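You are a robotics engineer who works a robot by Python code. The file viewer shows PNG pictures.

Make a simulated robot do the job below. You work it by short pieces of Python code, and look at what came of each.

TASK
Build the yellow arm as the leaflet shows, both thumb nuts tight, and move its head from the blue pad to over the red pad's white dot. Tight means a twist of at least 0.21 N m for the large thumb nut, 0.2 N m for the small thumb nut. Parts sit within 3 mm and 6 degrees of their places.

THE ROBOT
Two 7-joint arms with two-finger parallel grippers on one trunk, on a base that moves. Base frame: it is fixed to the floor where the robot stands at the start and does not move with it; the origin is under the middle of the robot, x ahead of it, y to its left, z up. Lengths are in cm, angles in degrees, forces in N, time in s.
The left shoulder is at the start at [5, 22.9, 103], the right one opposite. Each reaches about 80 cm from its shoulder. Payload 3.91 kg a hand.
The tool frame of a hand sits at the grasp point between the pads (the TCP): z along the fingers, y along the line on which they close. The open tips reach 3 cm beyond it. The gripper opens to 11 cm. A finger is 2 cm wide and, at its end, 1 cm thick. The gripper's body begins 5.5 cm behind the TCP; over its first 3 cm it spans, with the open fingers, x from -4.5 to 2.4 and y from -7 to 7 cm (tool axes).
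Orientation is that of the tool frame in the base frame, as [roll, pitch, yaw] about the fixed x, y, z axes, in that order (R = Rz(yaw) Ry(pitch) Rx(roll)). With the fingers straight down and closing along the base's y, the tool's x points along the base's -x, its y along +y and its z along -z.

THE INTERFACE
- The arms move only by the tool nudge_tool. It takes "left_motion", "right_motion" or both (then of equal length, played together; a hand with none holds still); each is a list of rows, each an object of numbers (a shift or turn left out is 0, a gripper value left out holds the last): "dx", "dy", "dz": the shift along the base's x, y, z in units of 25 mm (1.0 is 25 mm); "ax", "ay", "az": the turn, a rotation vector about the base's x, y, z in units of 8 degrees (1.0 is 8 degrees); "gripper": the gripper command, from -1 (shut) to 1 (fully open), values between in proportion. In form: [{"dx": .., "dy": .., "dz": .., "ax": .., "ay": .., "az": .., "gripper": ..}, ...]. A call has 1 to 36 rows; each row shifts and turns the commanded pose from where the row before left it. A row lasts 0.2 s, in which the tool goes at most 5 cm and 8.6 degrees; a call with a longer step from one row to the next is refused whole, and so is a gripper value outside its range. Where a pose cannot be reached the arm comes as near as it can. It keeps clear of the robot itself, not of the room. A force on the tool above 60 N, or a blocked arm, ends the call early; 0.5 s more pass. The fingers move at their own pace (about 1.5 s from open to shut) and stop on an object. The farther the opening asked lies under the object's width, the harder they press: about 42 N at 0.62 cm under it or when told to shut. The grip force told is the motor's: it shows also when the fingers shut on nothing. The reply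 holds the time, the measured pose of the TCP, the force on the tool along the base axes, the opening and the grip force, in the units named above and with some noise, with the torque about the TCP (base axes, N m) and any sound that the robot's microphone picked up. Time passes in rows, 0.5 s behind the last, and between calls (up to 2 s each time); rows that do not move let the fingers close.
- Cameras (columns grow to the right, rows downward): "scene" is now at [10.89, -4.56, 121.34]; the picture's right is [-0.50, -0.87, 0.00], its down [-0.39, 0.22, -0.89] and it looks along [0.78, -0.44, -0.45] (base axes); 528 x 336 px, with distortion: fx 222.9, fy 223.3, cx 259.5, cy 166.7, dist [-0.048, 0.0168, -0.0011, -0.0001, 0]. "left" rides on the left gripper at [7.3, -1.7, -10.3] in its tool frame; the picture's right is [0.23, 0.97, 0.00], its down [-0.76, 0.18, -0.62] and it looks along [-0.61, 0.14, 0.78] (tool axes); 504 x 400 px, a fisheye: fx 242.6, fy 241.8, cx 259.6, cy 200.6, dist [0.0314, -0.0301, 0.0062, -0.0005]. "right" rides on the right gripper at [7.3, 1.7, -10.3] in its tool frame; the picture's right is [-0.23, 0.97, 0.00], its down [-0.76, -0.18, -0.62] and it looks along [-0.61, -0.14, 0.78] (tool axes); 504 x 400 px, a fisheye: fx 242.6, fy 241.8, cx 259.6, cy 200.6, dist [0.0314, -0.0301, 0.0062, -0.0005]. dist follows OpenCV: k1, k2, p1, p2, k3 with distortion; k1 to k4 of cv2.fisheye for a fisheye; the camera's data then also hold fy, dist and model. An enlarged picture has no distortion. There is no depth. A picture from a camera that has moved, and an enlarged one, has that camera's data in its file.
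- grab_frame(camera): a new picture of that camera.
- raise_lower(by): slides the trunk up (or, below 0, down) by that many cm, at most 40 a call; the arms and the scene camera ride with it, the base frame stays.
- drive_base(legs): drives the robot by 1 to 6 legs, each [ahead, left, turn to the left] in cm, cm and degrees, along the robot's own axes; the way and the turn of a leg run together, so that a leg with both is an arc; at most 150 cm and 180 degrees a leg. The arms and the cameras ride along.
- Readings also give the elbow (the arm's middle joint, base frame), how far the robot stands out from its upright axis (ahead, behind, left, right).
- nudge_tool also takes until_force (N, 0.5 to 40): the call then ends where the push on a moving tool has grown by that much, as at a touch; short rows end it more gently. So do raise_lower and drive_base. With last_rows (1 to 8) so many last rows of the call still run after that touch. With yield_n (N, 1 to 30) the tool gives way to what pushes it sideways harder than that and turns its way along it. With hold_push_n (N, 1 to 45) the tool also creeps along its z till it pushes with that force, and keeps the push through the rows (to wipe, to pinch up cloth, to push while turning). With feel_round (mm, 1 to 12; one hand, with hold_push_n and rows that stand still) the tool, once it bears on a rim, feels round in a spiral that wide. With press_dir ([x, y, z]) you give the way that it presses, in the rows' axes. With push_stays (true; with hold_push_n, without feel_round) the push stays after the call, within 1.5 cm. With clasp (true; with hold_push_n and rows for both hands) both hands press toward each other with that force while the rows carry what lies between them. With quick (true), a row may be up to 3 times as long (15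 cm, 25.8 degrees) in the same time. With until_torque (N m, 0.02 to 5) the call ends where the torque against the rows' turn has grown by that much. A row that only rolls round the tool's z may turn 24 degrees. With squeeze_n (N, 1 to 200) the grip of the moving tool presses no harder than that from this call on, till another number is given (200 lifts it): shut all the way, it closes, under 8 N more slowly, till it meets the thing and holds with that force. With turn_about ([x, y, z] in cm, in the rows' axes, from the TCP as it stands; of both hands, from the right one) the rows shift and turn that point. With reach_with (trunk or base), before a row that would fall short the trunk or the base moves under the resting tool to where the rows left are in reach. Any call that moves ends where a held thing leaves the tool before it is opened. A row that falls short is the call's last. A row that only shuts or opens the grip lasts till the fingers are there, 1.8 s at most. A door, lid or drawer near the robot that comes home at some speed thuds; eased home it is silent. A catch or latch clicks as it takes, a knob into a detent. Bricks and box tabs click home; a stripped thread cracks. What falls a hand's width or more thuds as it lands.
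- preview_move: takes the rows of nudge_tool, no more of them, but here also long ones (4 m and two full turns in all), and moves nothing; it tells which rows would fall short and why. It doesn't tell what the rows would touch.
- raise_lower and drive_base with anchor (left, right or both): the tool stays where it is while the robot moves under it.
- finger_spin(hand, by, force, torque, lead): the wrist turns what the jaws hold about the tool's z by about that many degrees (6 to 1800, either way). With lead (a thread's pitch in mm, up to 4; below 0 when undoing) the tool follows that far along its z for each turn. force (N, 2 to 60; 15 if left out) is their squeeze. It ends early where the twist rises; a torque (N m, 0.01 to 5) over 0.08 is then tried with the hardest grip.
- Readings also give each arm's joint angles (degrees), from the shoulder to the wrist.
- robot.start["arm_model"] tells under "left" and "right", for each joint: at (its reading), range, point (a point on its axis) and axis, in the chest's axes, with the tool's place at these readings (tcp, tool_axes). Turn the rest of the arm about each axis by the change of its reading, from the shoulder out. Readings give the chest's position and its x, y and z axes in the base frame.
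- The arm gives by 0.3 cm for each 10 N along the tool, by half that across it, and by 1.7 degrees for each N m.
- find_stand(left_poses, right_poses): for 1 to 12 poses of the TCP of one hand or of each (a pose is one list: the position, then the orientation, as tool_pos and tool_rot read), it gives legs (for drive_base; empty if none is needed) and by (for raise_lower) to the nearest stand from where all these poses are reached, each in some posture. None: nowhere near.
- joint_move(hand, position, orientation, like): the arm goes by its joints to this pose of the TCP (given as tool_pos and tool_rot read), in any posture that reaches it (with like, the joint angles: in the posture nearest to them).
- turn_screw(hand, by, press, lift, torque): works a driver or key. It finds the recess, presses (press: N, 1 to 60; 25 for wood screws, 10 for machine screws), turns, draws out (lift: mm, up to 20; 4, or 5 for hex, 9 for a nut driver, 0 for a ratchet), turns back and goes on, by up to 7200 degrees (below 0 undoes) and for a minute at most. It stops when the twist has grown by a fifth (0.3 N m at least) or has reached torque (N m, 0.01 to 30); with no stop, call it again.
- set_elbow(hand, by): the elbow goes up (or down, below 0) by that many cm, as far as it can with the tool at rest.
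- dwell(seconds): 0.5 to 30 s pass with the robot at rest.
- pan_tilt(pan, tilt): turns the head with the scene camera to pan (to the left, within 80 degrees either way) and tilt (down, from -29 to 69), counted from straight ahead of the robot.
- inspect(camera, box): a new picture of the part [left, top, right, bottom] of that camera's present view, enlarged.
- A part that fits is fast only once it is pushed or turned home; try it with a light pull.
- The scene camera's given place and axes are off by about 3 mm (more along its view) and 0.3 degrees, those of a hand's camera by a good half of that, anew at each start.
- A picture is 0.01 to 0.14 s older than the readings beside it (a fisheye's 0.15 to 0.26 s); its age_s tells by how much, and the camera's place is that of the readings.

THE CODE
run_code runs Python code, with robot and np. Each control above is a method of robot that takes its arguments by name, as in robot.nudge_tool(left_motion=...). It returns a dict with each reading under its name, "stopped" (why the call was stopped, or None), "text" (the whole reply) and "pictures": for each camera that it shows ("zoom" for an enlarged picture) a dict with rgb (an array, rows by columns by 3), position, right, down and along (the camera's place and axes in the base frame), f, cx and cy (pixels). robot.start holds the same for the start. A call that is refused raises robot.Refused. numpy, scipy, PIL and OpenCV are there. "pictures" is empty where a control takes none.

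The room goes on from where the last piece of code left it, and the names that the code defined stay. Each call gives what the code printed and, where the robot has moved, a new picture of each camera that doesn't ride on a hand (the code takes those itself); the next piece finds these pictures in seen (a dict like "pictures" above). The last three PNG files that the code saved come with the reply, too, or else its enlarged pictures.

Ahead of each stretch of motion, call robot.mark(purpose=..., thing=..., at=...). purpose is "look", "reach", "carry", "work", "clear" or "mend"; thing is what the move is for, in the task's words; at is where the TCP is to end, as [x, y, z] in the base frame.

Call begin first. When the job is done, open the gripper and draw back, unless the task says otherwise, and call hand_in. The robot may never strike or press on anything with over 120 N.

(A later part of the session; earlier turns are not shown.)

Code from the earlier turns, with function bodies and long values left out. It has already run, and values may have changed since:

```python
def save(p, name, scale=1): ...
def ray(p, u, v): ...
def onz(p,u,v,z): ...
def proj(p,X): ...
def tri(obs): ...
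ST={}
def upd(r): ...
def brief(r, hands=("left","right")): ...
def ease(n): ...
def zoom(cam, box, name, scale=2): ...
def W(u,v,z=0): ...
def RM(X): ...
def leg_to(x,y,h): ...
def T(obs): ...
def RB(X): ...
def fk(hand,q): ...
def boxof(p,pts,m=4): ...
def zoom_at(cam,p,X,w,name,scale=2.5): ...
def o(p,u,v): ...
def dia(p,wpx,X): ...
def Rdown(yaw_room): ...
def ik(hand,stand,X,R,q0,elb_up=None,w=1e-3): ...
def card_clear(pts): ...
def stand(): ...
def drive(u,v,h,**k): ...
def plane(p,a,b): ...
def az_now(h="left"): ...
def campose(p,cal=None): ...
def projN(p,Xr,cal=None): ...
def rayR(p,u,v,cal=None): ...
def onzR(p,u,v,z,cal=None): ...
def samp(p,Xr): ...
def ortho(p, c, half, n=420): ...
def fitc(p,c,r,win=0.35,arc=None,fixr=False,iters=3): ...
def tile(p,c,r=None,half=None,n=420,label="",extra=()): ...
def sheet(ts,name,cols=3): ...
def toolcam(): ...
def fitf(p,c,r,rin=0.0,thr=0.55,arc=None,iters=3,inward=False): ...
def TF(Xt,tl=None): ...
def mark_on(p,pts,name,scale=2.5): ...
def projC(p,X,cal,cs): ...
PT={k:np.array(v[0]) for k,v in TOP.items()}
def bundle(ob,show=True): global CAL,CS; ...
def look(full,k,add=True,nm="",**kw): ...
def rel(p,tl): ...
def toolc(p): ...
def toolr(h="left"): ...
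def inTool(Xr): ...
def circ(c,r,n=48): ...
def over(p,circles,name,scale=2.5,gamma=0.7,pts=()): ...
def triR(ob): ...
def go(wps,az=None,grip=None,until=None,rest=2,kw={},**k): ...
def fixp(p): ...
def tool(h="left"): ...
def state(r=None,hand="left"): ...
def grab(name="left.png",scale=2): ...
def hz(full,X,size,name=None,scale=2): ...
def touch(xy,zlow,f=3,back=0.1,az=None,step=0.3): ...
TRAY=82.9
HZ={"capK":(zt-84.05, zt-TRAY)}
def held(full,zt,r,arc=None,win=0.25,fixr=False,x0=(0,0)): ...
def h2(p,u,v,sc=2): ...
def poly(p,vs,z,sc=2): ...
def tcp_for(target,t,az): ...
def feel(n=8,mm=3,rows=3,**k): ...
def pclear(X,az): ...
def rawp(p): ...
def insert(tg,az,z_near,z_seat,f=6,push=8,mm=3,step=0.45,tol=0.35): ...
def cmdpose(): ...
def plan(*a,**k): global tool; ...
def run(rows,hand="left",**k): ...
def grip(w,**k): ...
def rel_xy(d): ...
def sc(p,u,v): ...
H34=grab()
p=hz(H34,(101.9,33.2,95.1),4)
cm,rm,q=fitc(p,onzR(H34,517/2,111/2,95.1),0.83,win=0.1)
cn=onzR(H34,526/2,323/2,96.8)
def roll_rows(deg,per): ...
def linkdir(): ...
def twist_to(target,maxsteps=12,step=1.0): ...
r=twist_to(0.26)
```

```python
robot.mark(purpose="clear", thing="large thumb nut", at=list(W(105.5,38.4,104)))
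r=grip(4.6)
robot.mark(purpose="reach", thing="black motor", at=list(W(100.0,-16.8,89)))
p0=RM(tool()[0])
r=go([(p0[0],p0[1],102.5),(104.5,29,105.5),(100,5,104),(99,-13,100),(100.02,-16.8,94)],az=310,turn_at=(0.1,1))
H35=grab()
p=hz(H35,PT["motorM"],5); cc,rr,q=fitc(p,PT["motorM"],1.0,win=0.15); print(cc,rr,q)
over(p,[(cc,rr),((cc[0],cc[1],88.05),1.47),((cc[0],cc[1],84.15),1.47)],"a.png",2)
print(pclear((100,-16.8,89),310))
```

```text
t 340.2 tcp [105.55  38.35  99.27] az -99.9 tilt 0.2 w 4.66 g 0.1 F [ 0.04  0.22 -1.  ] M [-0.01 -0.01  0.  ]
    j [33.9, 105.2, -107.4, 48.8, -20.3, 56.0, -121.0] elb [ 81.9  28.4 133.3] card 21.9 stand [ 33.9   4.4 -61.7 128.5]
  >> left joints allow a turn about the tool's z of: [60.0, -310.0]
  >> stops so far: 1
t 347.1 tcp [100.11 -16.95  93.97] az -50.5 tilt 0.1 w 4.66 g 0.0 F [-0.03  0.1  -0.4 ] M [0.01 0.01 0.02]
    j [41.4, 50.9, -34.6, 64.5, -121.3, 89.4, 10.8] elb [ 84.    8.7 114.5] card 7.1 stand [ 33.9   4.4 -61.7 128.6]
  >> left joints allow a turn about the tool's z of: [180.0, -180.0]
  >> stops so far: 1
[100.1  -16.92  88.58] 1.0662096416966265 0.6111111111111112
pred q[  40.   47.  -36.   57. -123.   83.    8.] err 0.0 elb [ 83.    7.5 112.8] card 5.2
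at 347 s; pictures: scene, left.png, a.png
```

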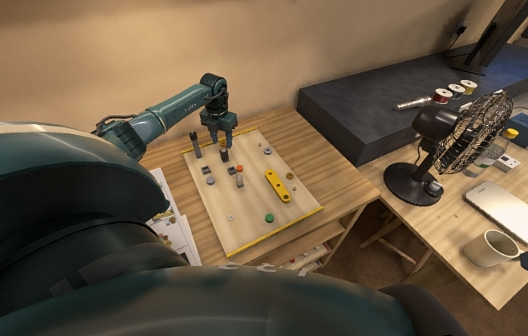

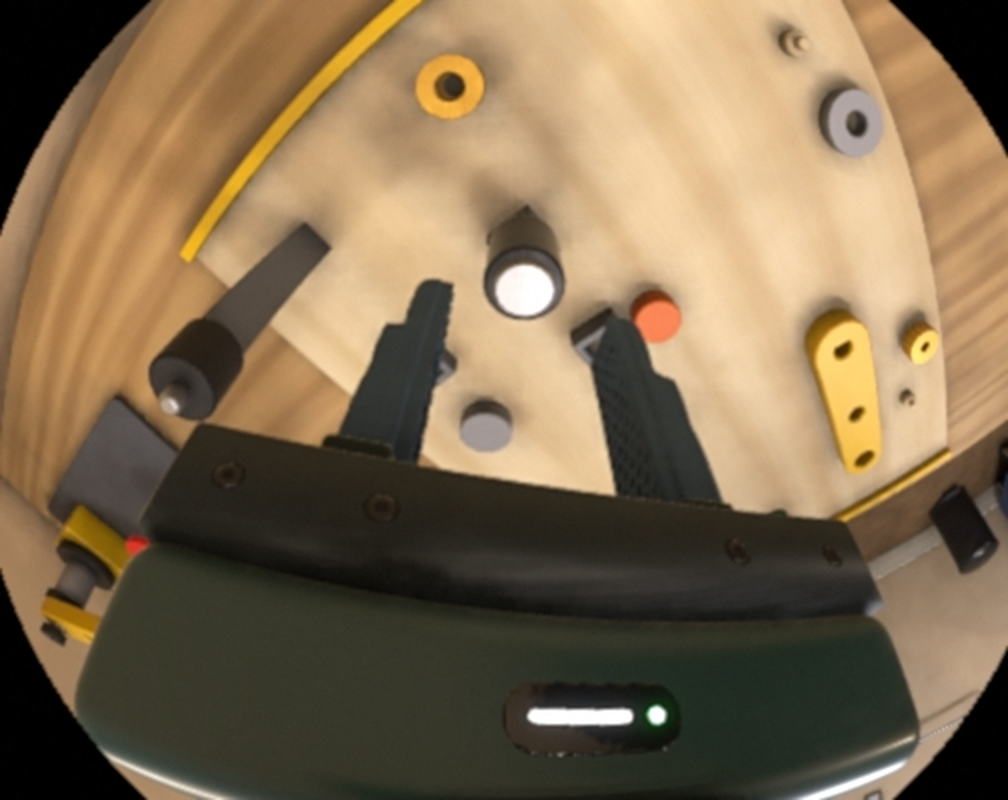

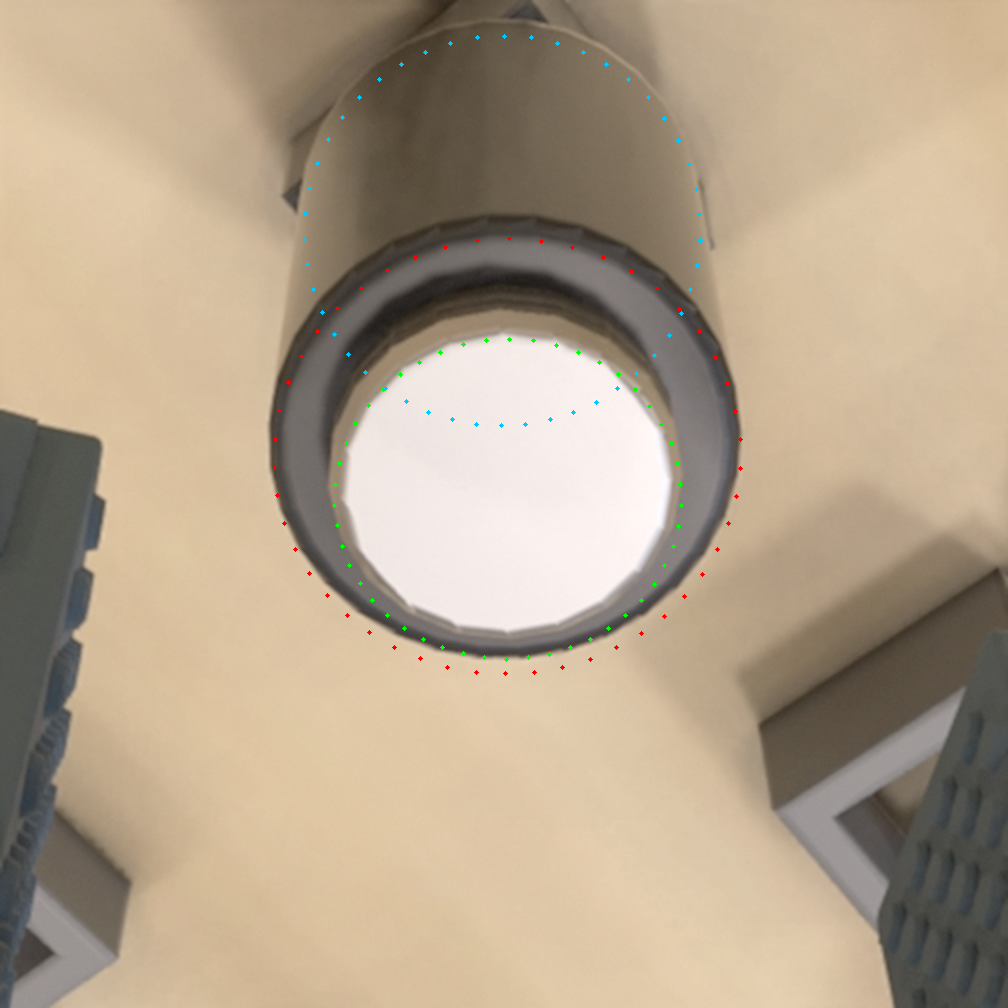

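```python
cc,rr,q=fitf(p,PT["motorM"],1.0); print(cc,rr,q); PT["motorM"]=cc
r=upd(robot.set_elbow(hand="left",by=14)); state(r)
S=robot.grab_frame(camera="scene")["pictures"]["scene"]
Z=zoom("scene",[120,160,220,260],"b.png",1)
Z["hand"]=False
over(Z,[],"b.png",2,pts=[(80.6,2.9,108.1),(65.6,2.85,82.4),(81.8,2.8,82.3)])
print(pclear((100,-16.8,89),310))
```

```text
[100.2  -16.98  88.58] 0.9804190051131391 1.0
t 349.8 tcp [100.11 -16.95  93.98] az -50.4 tilt 0.0 w 4.66 g 0.1 F [-0.02  0.41 -1.  ] M [0.01 0.   0.02]
    j [93.5, 56.1, -129.0, 65.1, -71.0, 58.7, 14.5] elb [ 87.4   5.9 128.1] card 19.0 stand [ 33.9   4.4 -61.7 128.1]
  >> stops so far: 1
pred q[  85.   52. -127.   58.  -68.   54.   11.] err 0.0 elb [ 86.6   4.  125. ] card 16.2
at 350 s; pictures: scene, b.png
```

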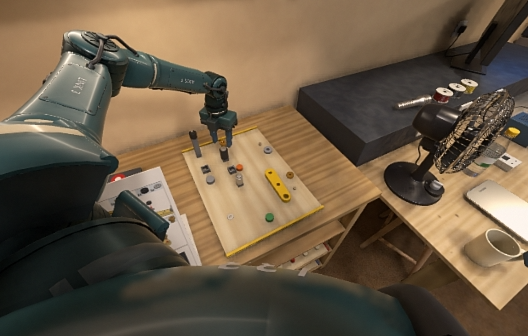

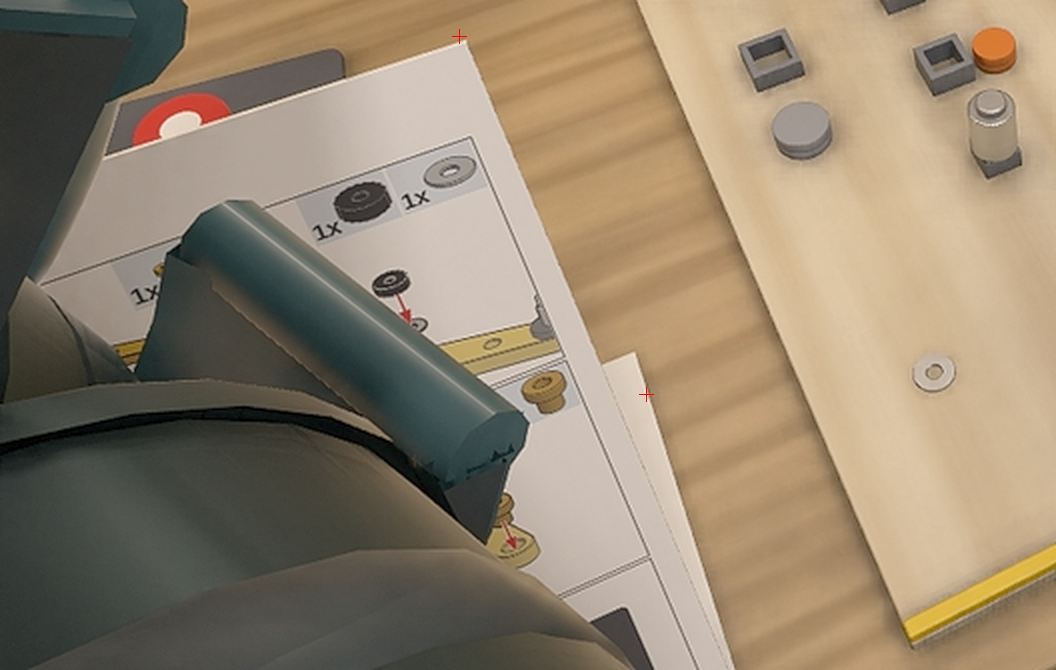

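```python
c=PT["motorM"]
r=go([(c[0]-0.03,c[1]+0.03,92),(c[0]-0.03,c[1]+0.03,89.0)],az=310,vmax=1.5,until=6)
r=grip(0)
zt=RM(tool()[0])[2]; HZ["motorM"]=(zt-88.58, zt-84.15)
robot.mark(purpose="carry", thing="black motor", at=list(W(102.0,33.2,100)))
p0=RM(tool()[0])
r=go([(p0[0],p0[1],93),(99.5,-10,102),(102,12,107.5),(102.0,33.2,108)],az=310)
H36=grab()
g=np.array([102.0,33.2,95.1]); p=hz(H36,g,5); cm,rm,q=fitc(p,g,0.72,win=0.25); print("hole",cm,rm,q)
over(p,[(cm,rm),(cm,0.83)],"a.png",2)
ph=hz(H36,TF([0,0,HZ["motorM"][0]]),5); ct,rr,q=fitc(ph,TF([0,0,HZ["motorM"][0]]),1.0,win=0.15); tM=inTool(ct); print("held",tM,rr,q)
over(ph,[(ct,rr),(TF([tM[0],tM[1],HZ["motorM"][1]]),1.47),(TF([tM[0],tM[1],HZ["motorM"][0]+0.55]),1.47)],"b.png",2)
```

```text
t 352.9 tcp [100.11 -16.61  88.96] az -50.0 tilt 0.1 w 4.66 g 0.1 F [ 0.11 -0.7  -0.1 ] M [-0.   -0.02  0.  ]
    j [83.8, 53.5, -124.3, 59.1, -70.8, 54.8, 12.5] elb [ 87.1   4.5 124.8] card 16.2 stand [ 33.9   4.4 -61.7 128. ]
  >> left joints allow a turn about the tool's z of: [180.0, -160.0]
  >> stops so far: 1
t 353.7 tcp [100.09 -16.64  88.97] az -50.0 tilt 0.1 w 2.88 g 41.4 F [-0.84 -0.67  0.4 ] M [-0.02  0.01  0.01]
    j [83.8, 53.5, -124.2, 59.1, -70.8, 54.8, 12.5] elb [ 87.1   4.5 124.8] card 16.2 stand [ 33.9   4.4 -61.7 128. ]
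  >> left joints allow a turn about the tool's z of: [180.0, -160.0]
  >> stops so far: 1
t 358.6 tcp [102.19  33.26 107.93] az -50.0 tilt 0.1 w 2.88 g 41.5 F [ 0.37 -0.52 -0.1 ] M [-0.02 -0.02 -0.01]
    j [108.4, 125.3, -92.6, 74.7, -103.5, 99.0, -39.6] elb [ 72.9  36.5 122.5] card 15.6 stand [ 33.9   4.4 -61.7 127.9]
  >> left joints allow a turn about the tool's z of: [130.0, -220.0]
  >> stops so far: 1
hole [102.05  33.32  95.1 ] 0.7720482727118928 0.7111111111111111
held [ 0.12 -0.01  0.39] 1.0164747595944492 0.6888888888888889
at 359 s; pictures: scene, left.png, a.png, b.png
```

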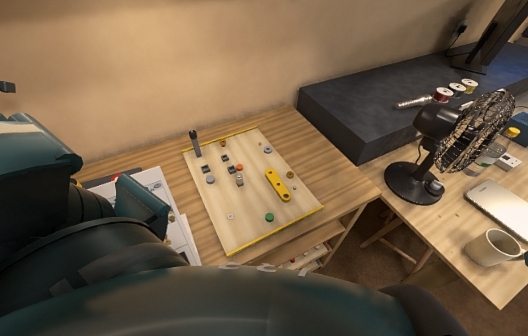

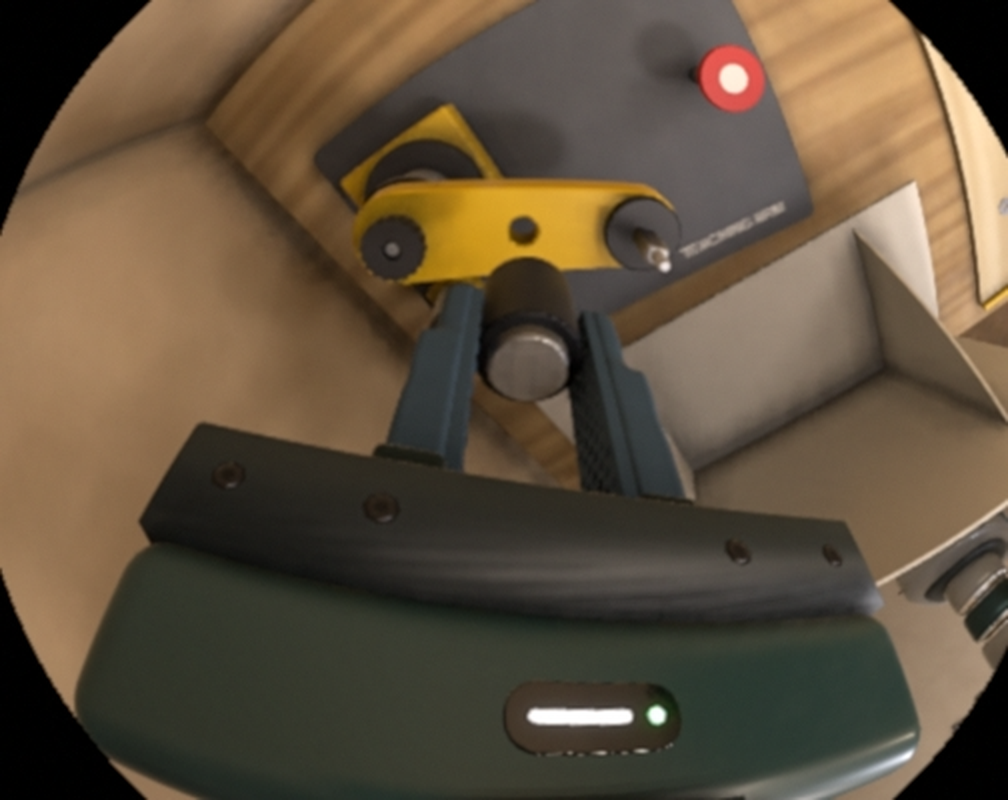

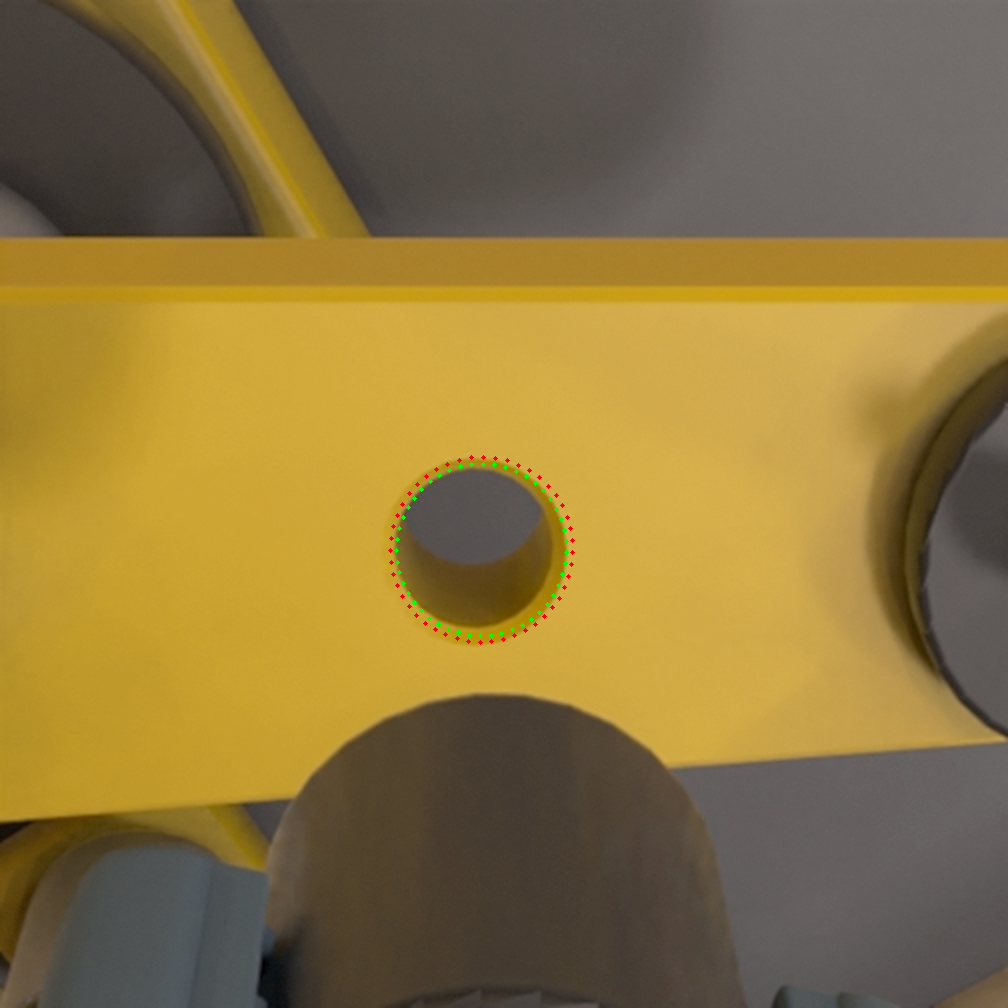

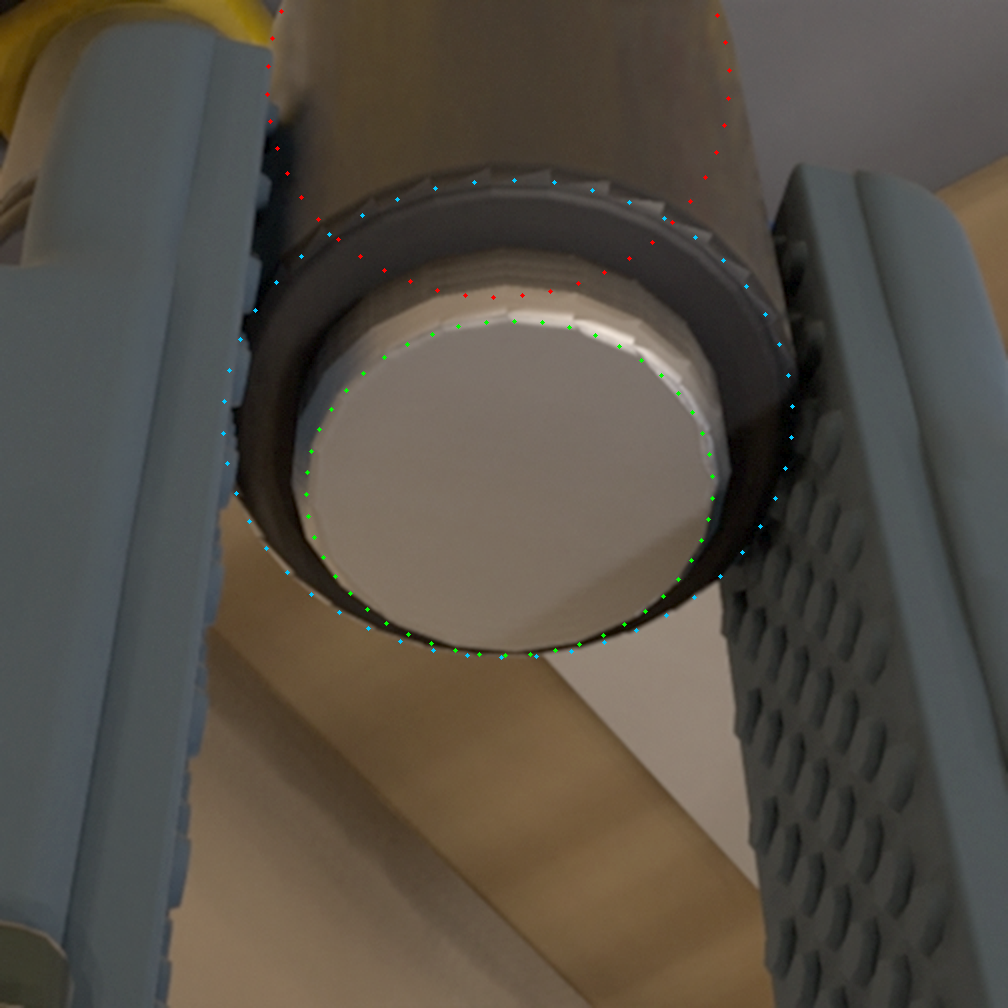

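```python
tg=tcp_for((102.04,33.29),(0.15,0),310); print(tg)
r=go([(*tg,105),(*tg,101.9)],az=310,vmax=2.2)
r=insert(tg,310,101.4,99.94,f=10,push=12,step=0.3)
H37=grab(None); p=hz(H37,(102.04,33.29,97),7); over(p,[((102.04,33.29,95.12),1.47)],"a.png",2)
```

```text
[101.94  33.4 ]
t 359.9 tcp [101.86  33.56 102.07] az -50.0 tilt 0.1 w 2.88 g 42.1 F [ 0.45  0.24 -0.4 ] M [ 0.02 -0.01  0.03]
    j [112.7, 127.3, -103.3, 73.8, -104.4, 91.0, -40.1] elb [ 72.   36.8 121.1] card 12.9 stand [ 33.9   4.4 -61.7 128.1]
  >> left joints allow a turn about the tool's z of: [130.0, -230.0]
  >> stops so far: 1
t 362.9 tcp [101.89  33.4   99.97] az -50.0 tilt 0.2 w 2.88 g 41.5 F [1.66 1.76 0.4 ] M [ 0.02 -0.02 -0.02]
    j [114.7, 127.5, -107.0, 72.8, -105.1, 88.2, -40.2] elb [ 71.8  36.3 120.2] card 11.7 stand [ 33.9   4.4 -61.7 128. ]
  >> left joints allow a turn about the tool's z of: [130.0, -230.0]
  >> heard: snap
  >> stops so far: 1
  >> stopped in row 12 (left hand): the force on the tool changed by as much as was asked; the commanded pose now lies on the row's line, as far along as the tool got
at 363 s; pictures: scene, a.png
```

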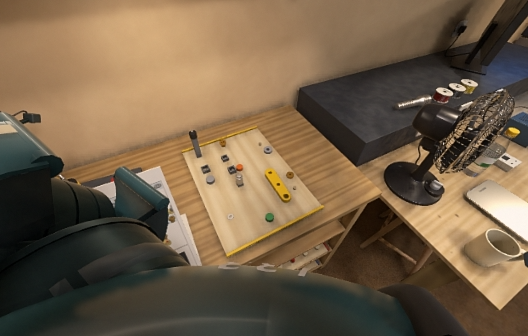

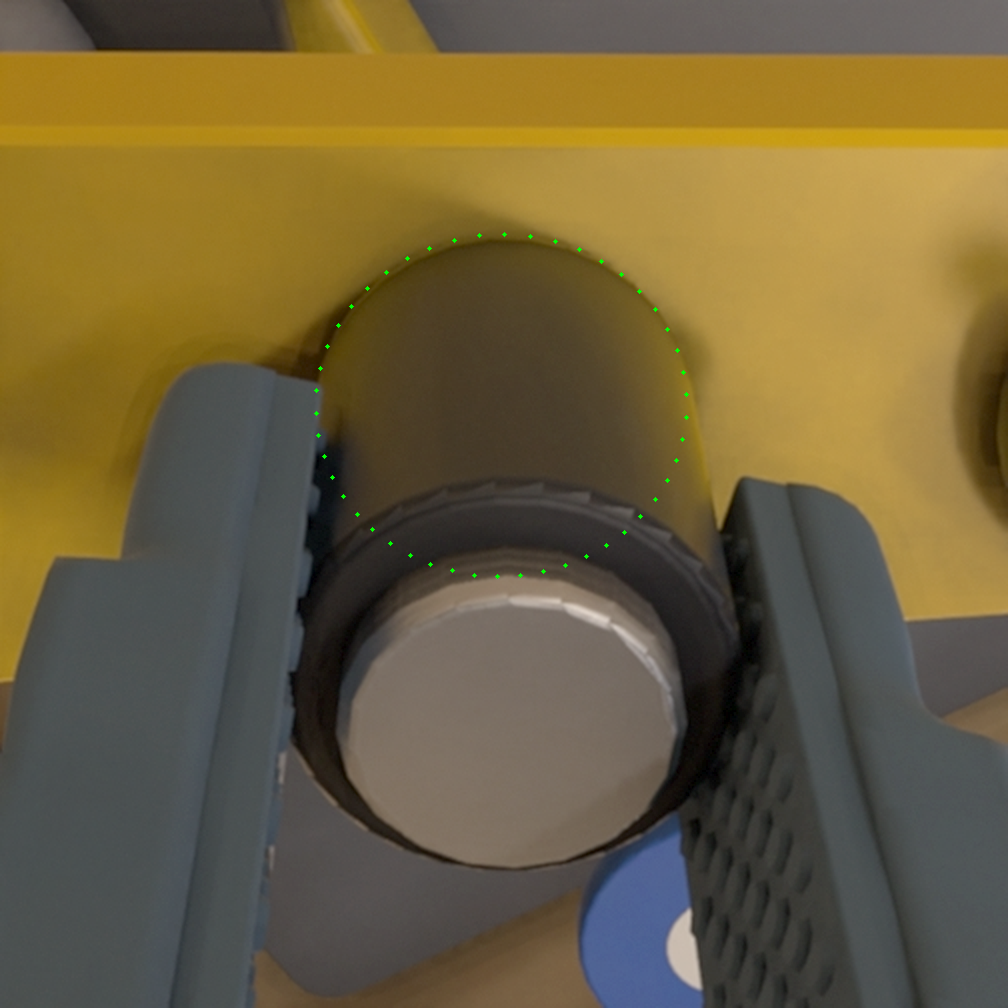

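```python
PT["mM"]=np.array([102.02,33.3,99.58])
robot.mark(purpose="clear", thing="black motor", at=list(W(101.9,33.4,105)))
r=grip(4.4)
robot.mark(purpose="reach", thing="grey cap", at=list(W(92.55,-8.5,86)))
p0=RM(tool()[0])
r=go([(p0[0],p0[1],104),(101.5,24,106),(97,2,102),(92.55,-8.52,91)],az=310)
H38=grab()
p=hz(H38,PT["capG"],5); cc,rr,q=fitc(p,(92.55,-8.52,84.03),1.47,win=0.3,arc=[(30,230)]); print(cc,rr,q)
over(p,[(cc,rr),((cc[0],cc[1],TRAY),1.49)],"a.png",2)
print(pclear((92.55,-8.5,86),310))
```

```text
t 363.9 tcp [101.89  33.4   99.97] az -50.0 tilt 0.1 w 4.35 g 0.0 F [ 0.15 -0.48 -0.1 ] M [-0.01  0.04  0.02]
    j [114.7, 127.4, -107.0, 72.6, -105.1, 88.2, -40.4] elb [ 71.8  36.3 120.2] card 11.8 stand [ 33.9   4.4 -61.7 128. ]
  >> left joints allow a turn about the tool's z of: [130.0, -230.0]
  >> stops so far: 1
t 369.3 tcp [92.53 -8.82 90.97] az -49.9 tilt 0.3 w 4.35 g 0.0 F [ 0.5  -0.27  0.1 ] M [0.   0.   0.02]
    j [90.1, 74.2, -124.3, 93.7, -92.2, 56.0, 32.1] elb [ 87.2  15.4 126.9] card 13.0 stand [ 33.9   4.4 -61.7 127.9]
  >> left joints allow a turn about the tool's z of: [200.0, -140.0]
  >> stops so far: 1
[92.57 -8.56 84.03] 1.483360348534318 0.9552238805970149
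pred q[  83.   69. -125.   87.  -91.   48.   31.] err 0.0 elb [ 87.3  13.2 125.1] card 11.3
at 369 s; pictures: scene, left.png, a.png
```

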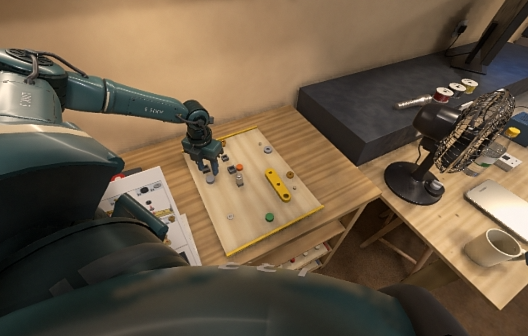

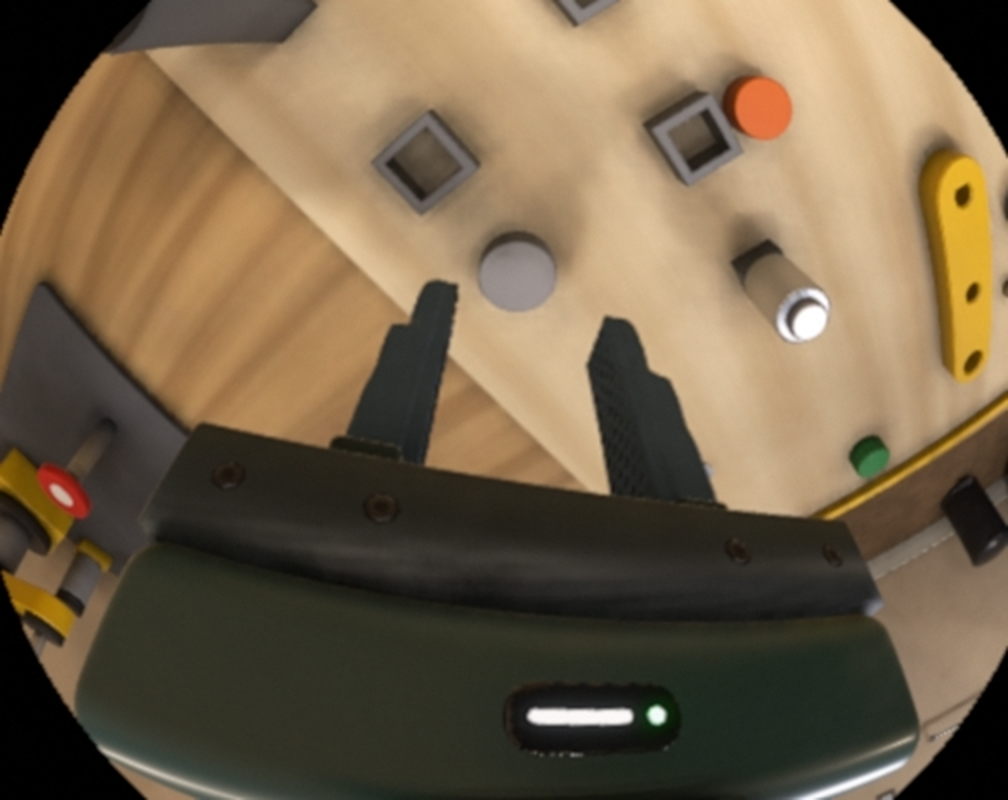

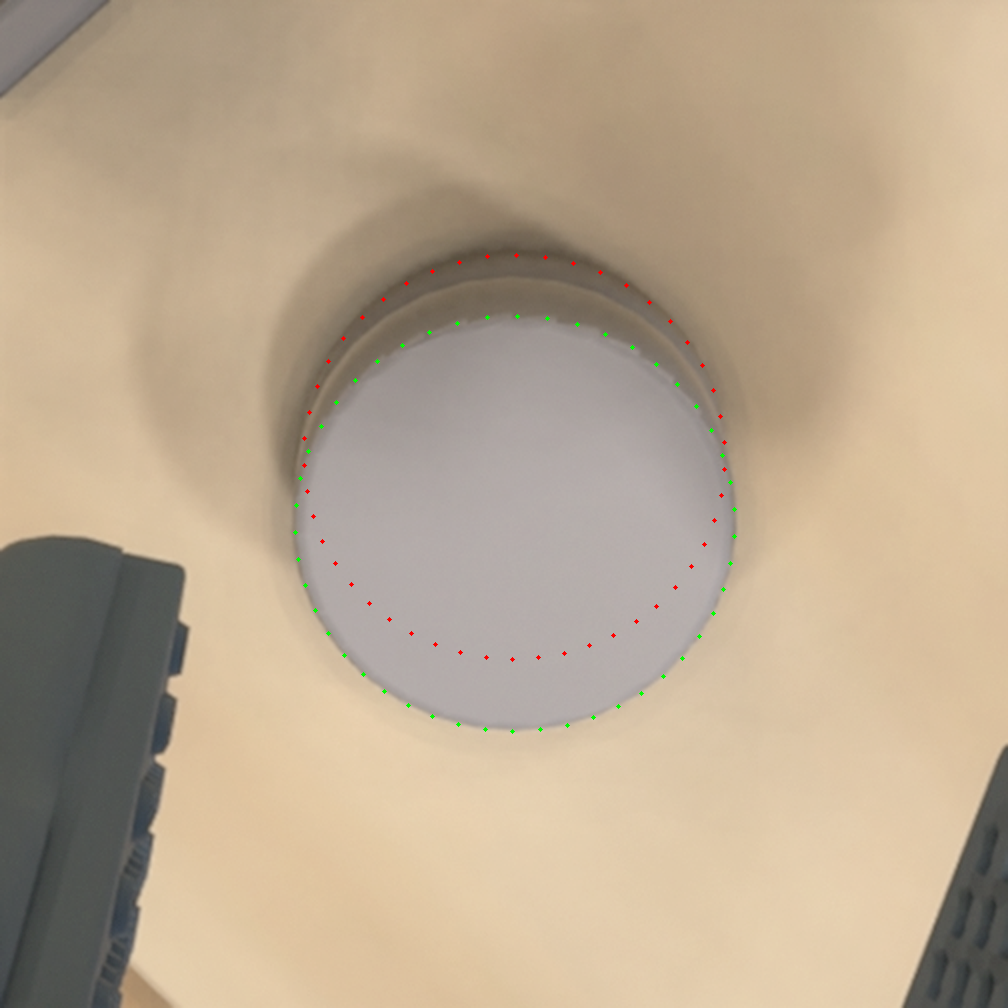

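```python
r=go([(cc[0],cc[1],89),(cc[0],cc[1],86.08)],az=310,vmax=1.2,until=4)
r=grip(0)
zt=RM(tool()[0])[2]; HZ["capG"]=(zt-84.03, zt-TRAY)
robot.mark(purpose="carry", thing="grey cap", at=list(W(102.02,33.3,102.2)))
p0=RM(tool()[0])
r=go([(p0[0],p0[1],91),(96,-2,101),(101.5,18,107),(102.02,33.3,107.5)],az=310)
H39=grab()
g=PT["mM"]; p=hz(H39,g+[0,0,1],6); cm,rm,q=fitc(p,g,1.0,win=0.2,arc=[(-140,40)],fixr=True); print("motor",cm,rm,q)
ph,c,rr,tG=held(H39,HZ["capG"][0],1.48,arc=[(60,200),(-80,-20)],win=0.2)
over(p,[(cm,1.0),((cm[0],cm[1],99.05),1.47),((cm[0],cm[1],95.12),1.47),(c,rr)],"a.png",2)
```

```text
t 371.9 tcp [92.68 -8.69 85.95] az -49.9 tilt 0.4 w 4.35 g 0.1 F [ 0.1   0.03 -0.3 ] M [ 0.   -0.01  0.  ]
    j [82.4, 69.1, -124.8, 87.2, -90.8, 48.1, 31.3] elb [ 87.5  12.8 125.1] card 11.4 stand [ 33.9   4.4 -61.7 127.9]
  >> left joints allow a turn about the tool's z of: [200.0, -140.0]
  >> stops so far: 1
t 372.4 tcp [92.68 -8.69 85.94] az -49.9 tilt 0.4 w 2.91 g 41.8 F [-0.36 -0.53  0.3 ] M [ 0.    0.03 -0.01]
    j [82.4, 69.1, -124.8, 87.2, -90.8, 48.1, 31.3] elb [ 87.5  12.8 125.1] card 11.4 stand [ 33.9   4.4 -61.7 127.9]
  >> left joints allow a turn about the tool's z of: [200.0, -140.0]
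  >> stops so far: 1
t 377.2 tcp [102.01  33.44 107.76] az -50.0 tilt 0.1 w 2.91 g 41.6 F [-0.19 -0.06 -0.8 ] M [ 0.01  0.   -0.03]
    j [101.9, 125.8, -93.5, 75.3, -98.5, 94.3, -38.7] elb [ 72.3  37.5 124.5] card 17.1 stand [ 33.9   4.4 -61.7 128.2]
  >> left joints allow a turn about the tool's z of: [130.0, -220.0]
  >> stops so far: 1
motor [102.21  33.27  99.58] 1.0 1.0
held [-0.12  0.    1.91] r 1.464 q 0.94
at 377 s; pictures: scene, left.png, a.png
```

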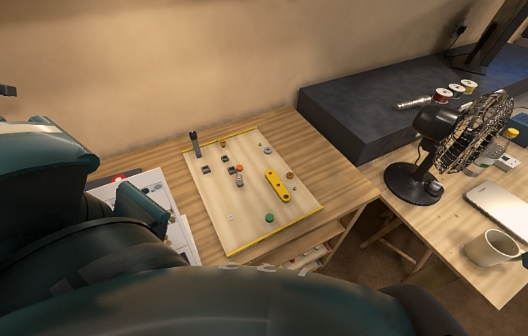

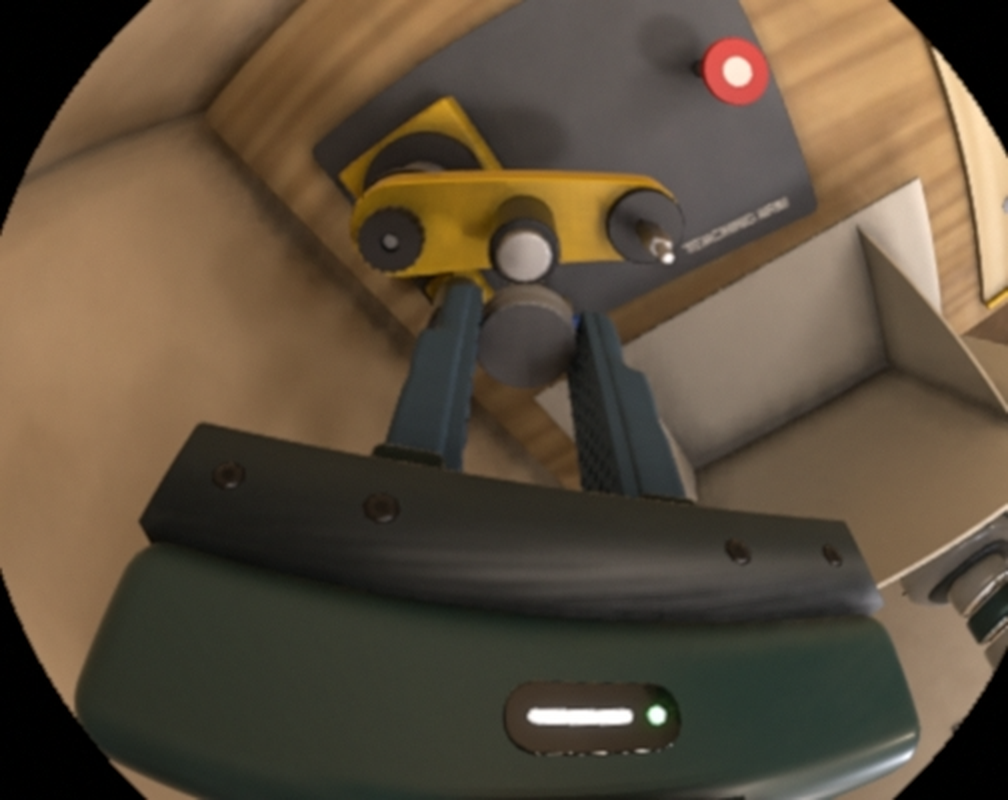

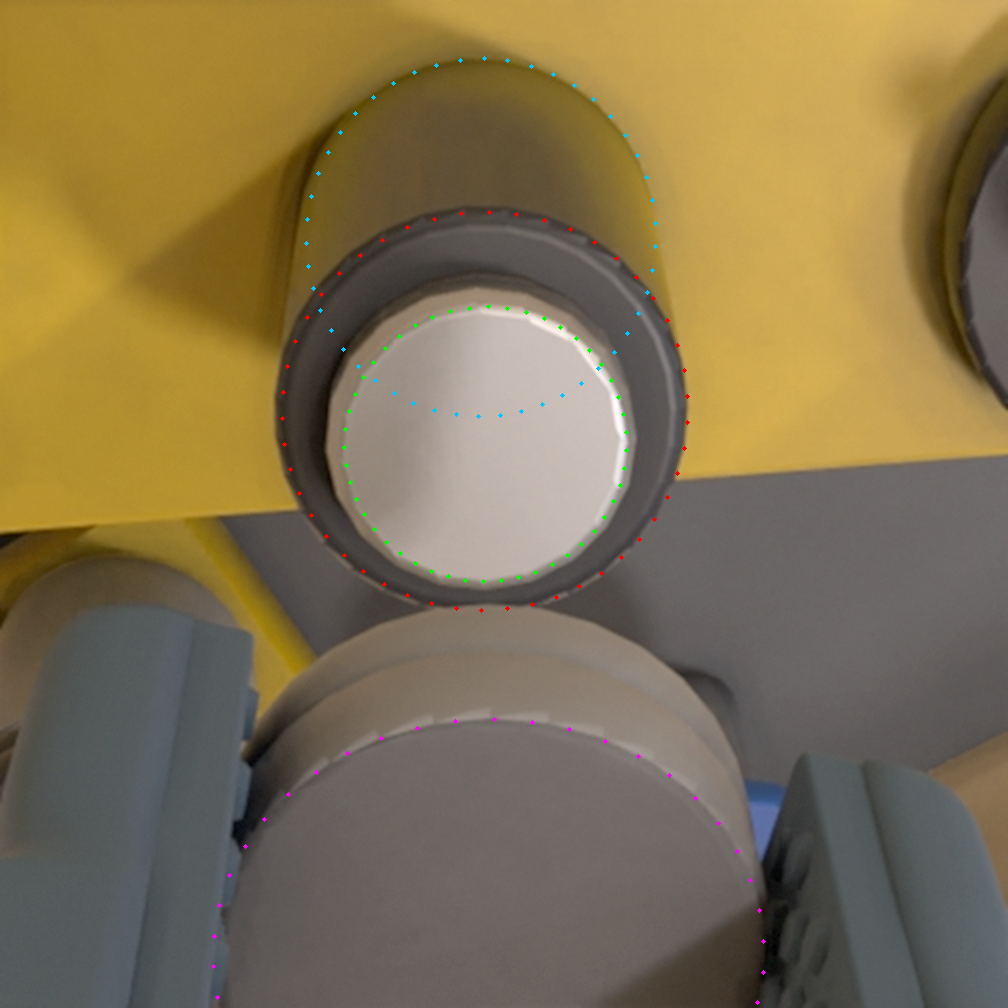

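```python
tg=tcp_for((102.13,33.29),(-0.1,0),310); print(tg)
r=go([(*tg,105.5),(*tg,103.2)],az=310,vmax=2.0)
r=insert(tg,310,102.9,102.1,f=12,push=12,step=0.22,tol=0.3)
```

```text
[102.19  33.21]
t 378.4 tcp [102.06  33.29 103.33] az -50.0 tilt 0.1 w 2.91 g 42.3 F [-0.32  0.01 -0.3 ] M [-0.04 -0.    0.02]
    j [103.6, 125.6, -100.9, 73.9, -97.8, 88.1, -38.8] elb [ 72.5  37.1 123.3] card 15.0 stand [ 33.9   4.4 -61.7 127.8]
  >> left joints allow a turn about the tool's z of: [130.0, -220.0]
  >> stops so far: 1
t 381.1 tcp [102.11  33.2  102.22] az -49.9 tilt 0.2 w 2.91 g 42.1 F [-0.82 -1.09  3.  ] M [-0.05  0.11  0.03]
    j [106.0, 125.6, -103.1, 73.1, -98.8, 87.5, -39.2] elb [ 72.6  36.9 123. ] card 14.3 stand [ 33.9   4.4 -61.7 127.8]
  >> left joints allow a turn about the tool's z of: [130.0, -230.0]
  >> heard: snap
  >> stops so far: 1
  >> stopped in row 11 (left hand): the force on the tool changed by as much as was asked; the commanded pose now lies on the row's line, as far along as the tool got
at 381 s; pictures: scene
```

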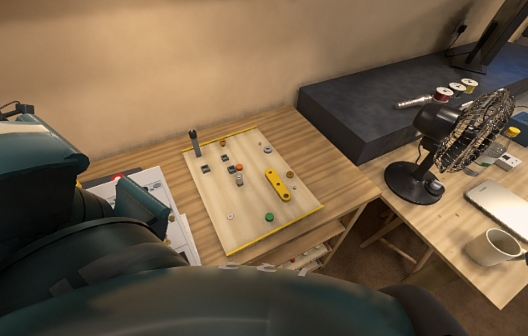

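```python
robot.mark(purpose="clear", thing="grey cap", at=list(W(102.1,33.2,106)))
r=grip(4.4)
robot.mark(purpose="reach", thing="grey spacer", at=list(W(96.7,-33.35,86)))
p0=RM(tool()[0])
r=go([(p0[0],p0[1],105),(101,24,106.5),(97.5,0,102),(96.7,-19,93)],az=375,rest=0,turn_at=(0.1,1))
r=drive(34.0,-10,-62); r=upd(robot.dwell(seconds=0.5)); state(r)
H40=grab()
p,cc,rr,q=look(H40,"spacer",nm="H40"); over(p,[(cc,rr),((cc[0],cc[1],TRAY),rr)],"a.png",2)
print(pclear((96.7,-33.35,86),375))
```

```text
t 381.6 tcp [102.2   33.28 102.17] az -49.9 tilt 0.2 w 4.38 g 0.0 F [ 0.34 -0.42 -0.1 ] M [-0.   -0.02  0.  ]
    j [106.0, 125.6, -103.2, 73.2, -98.8, 87.4, -39.1] elb [ 72.6  36.9 123. ] card 14.2 stand [ 33.9   4.4 -61.7 127.8]
  >> left joints allow a turn about the tool's z of: [130.0, -230.0]
  >> stops so far: 1
t 386.8 tcp [ 96.52 -19.07  92.95] az 14.8 tilt 0.3 w 4.38 g 0.1 F [-0.12  0.07 -0.5 ] M [ 0.   -0.01 -0.05]
    j [86.8, 55.4, -118.3, 69.2, -80.2, 60.7, 88.4] elb [ 87.1   5.3 126.4] card 17.5 stand [ 33.9   4.4 -61.7 128.5]
  >> left joints allow a turn about the tool's z of: [260.0, -80.0]
  >> stops so far: 1
leg [12.7 -6.7 -0.3] stand [ 33.9  -10.15 -62.1  128.5 ] None
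t 389.2 tcp [ 96.23 -33.93  93.27] az 14.4 tilt 0.2 w 4.38 g 0.0 F [ 0.13  0.25 -0.4 ] M [-0.01 -0.    0.01]
    j [87.0, 55.6, -118.3, 69.5, -80.3, 60.9, 88.5] elb [ 86.9  -9.  126.6] card 21.9 stand [ 33.9 -10.2 -62.1 128.6]
  >> stops so far: 1
spacer [ 96.75 -33.43  83.95] r 1.651 q 0.81 off [ 0.02 -0.06  0.  ]
pred q[  76.   50. -117.   59.  -77.   53.   84.] err 0.0 elb [ 86.  -11.4 122.6] card 20.2
at 389 s; pictures: scene, left.png, a.png
```

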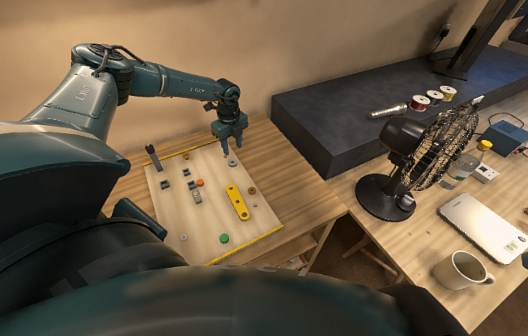

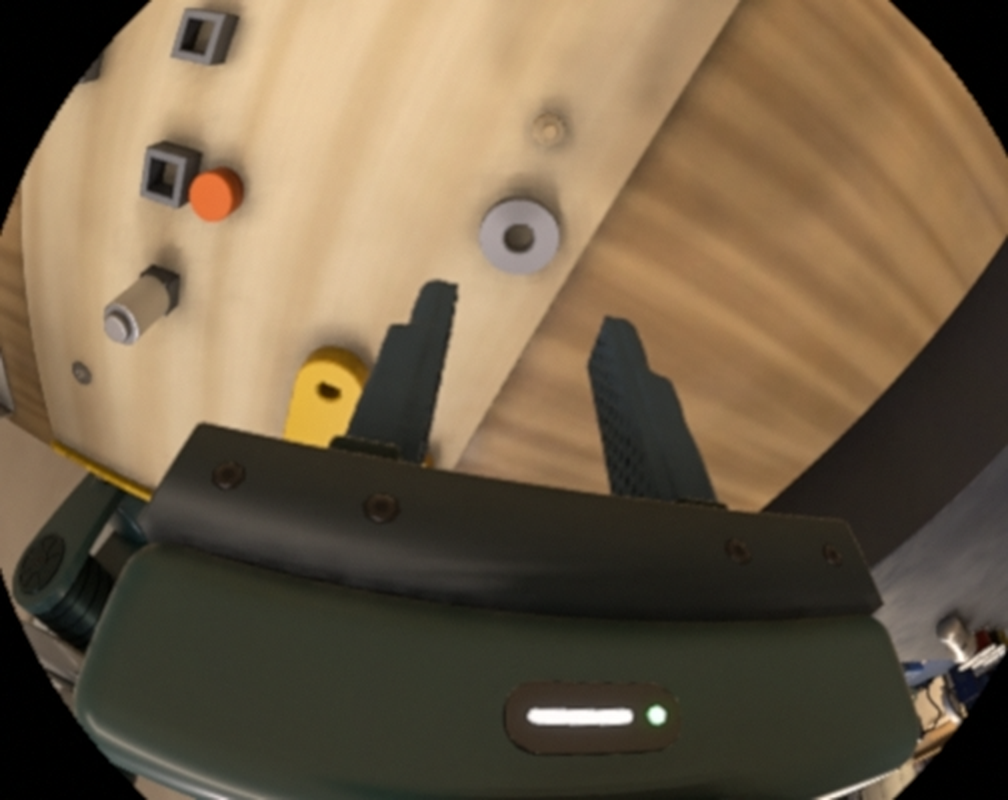

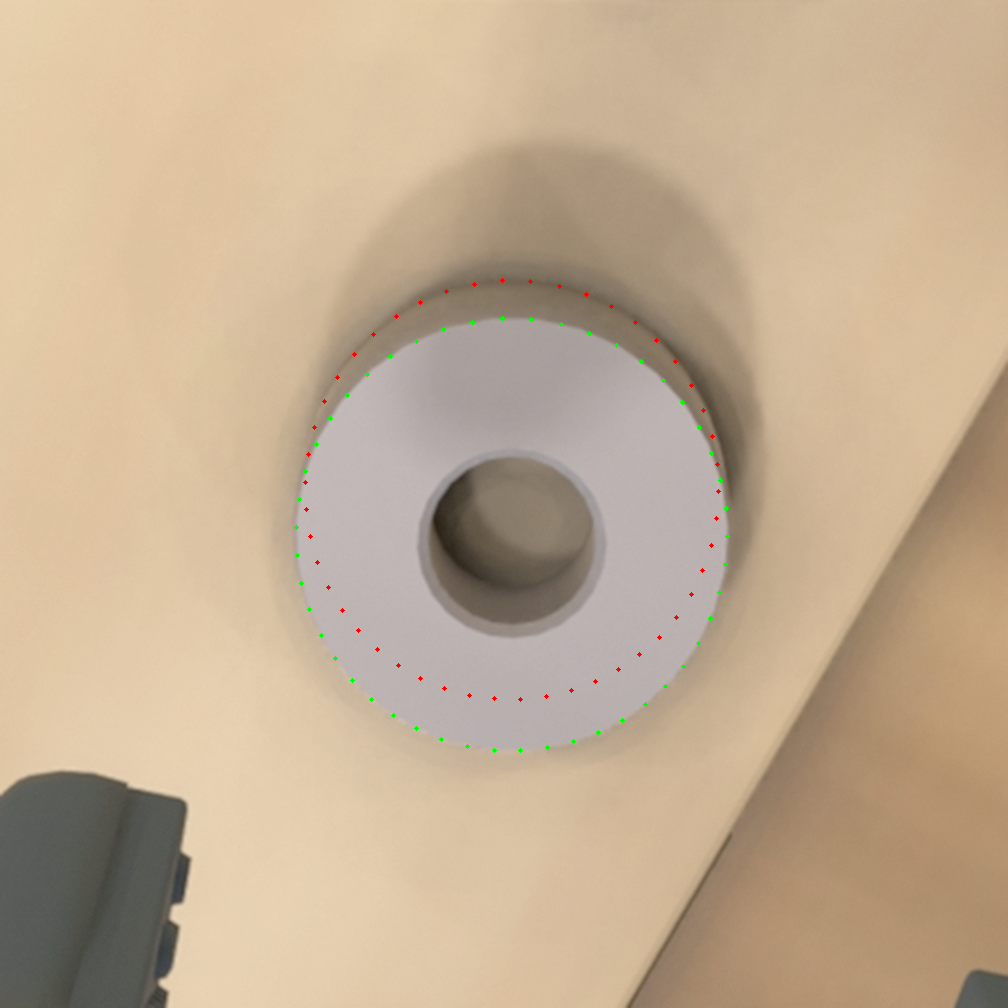

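```python
H=grab("left.png")
p,c,r_,q=look(H,'spacer',add=False)
over(p,[(c,r_)],"a.png")
print(RM(tool()[0]),az_now())
```

```text
spacer [ 96.75 -33.42  83.95] r 1.651 q 0.82 off [ 0.02 -0.06  0.  ]
[ 96.23 -33.93  93.27] 14.399999999999999
at 389 s; pictures: left.png, a.png
```

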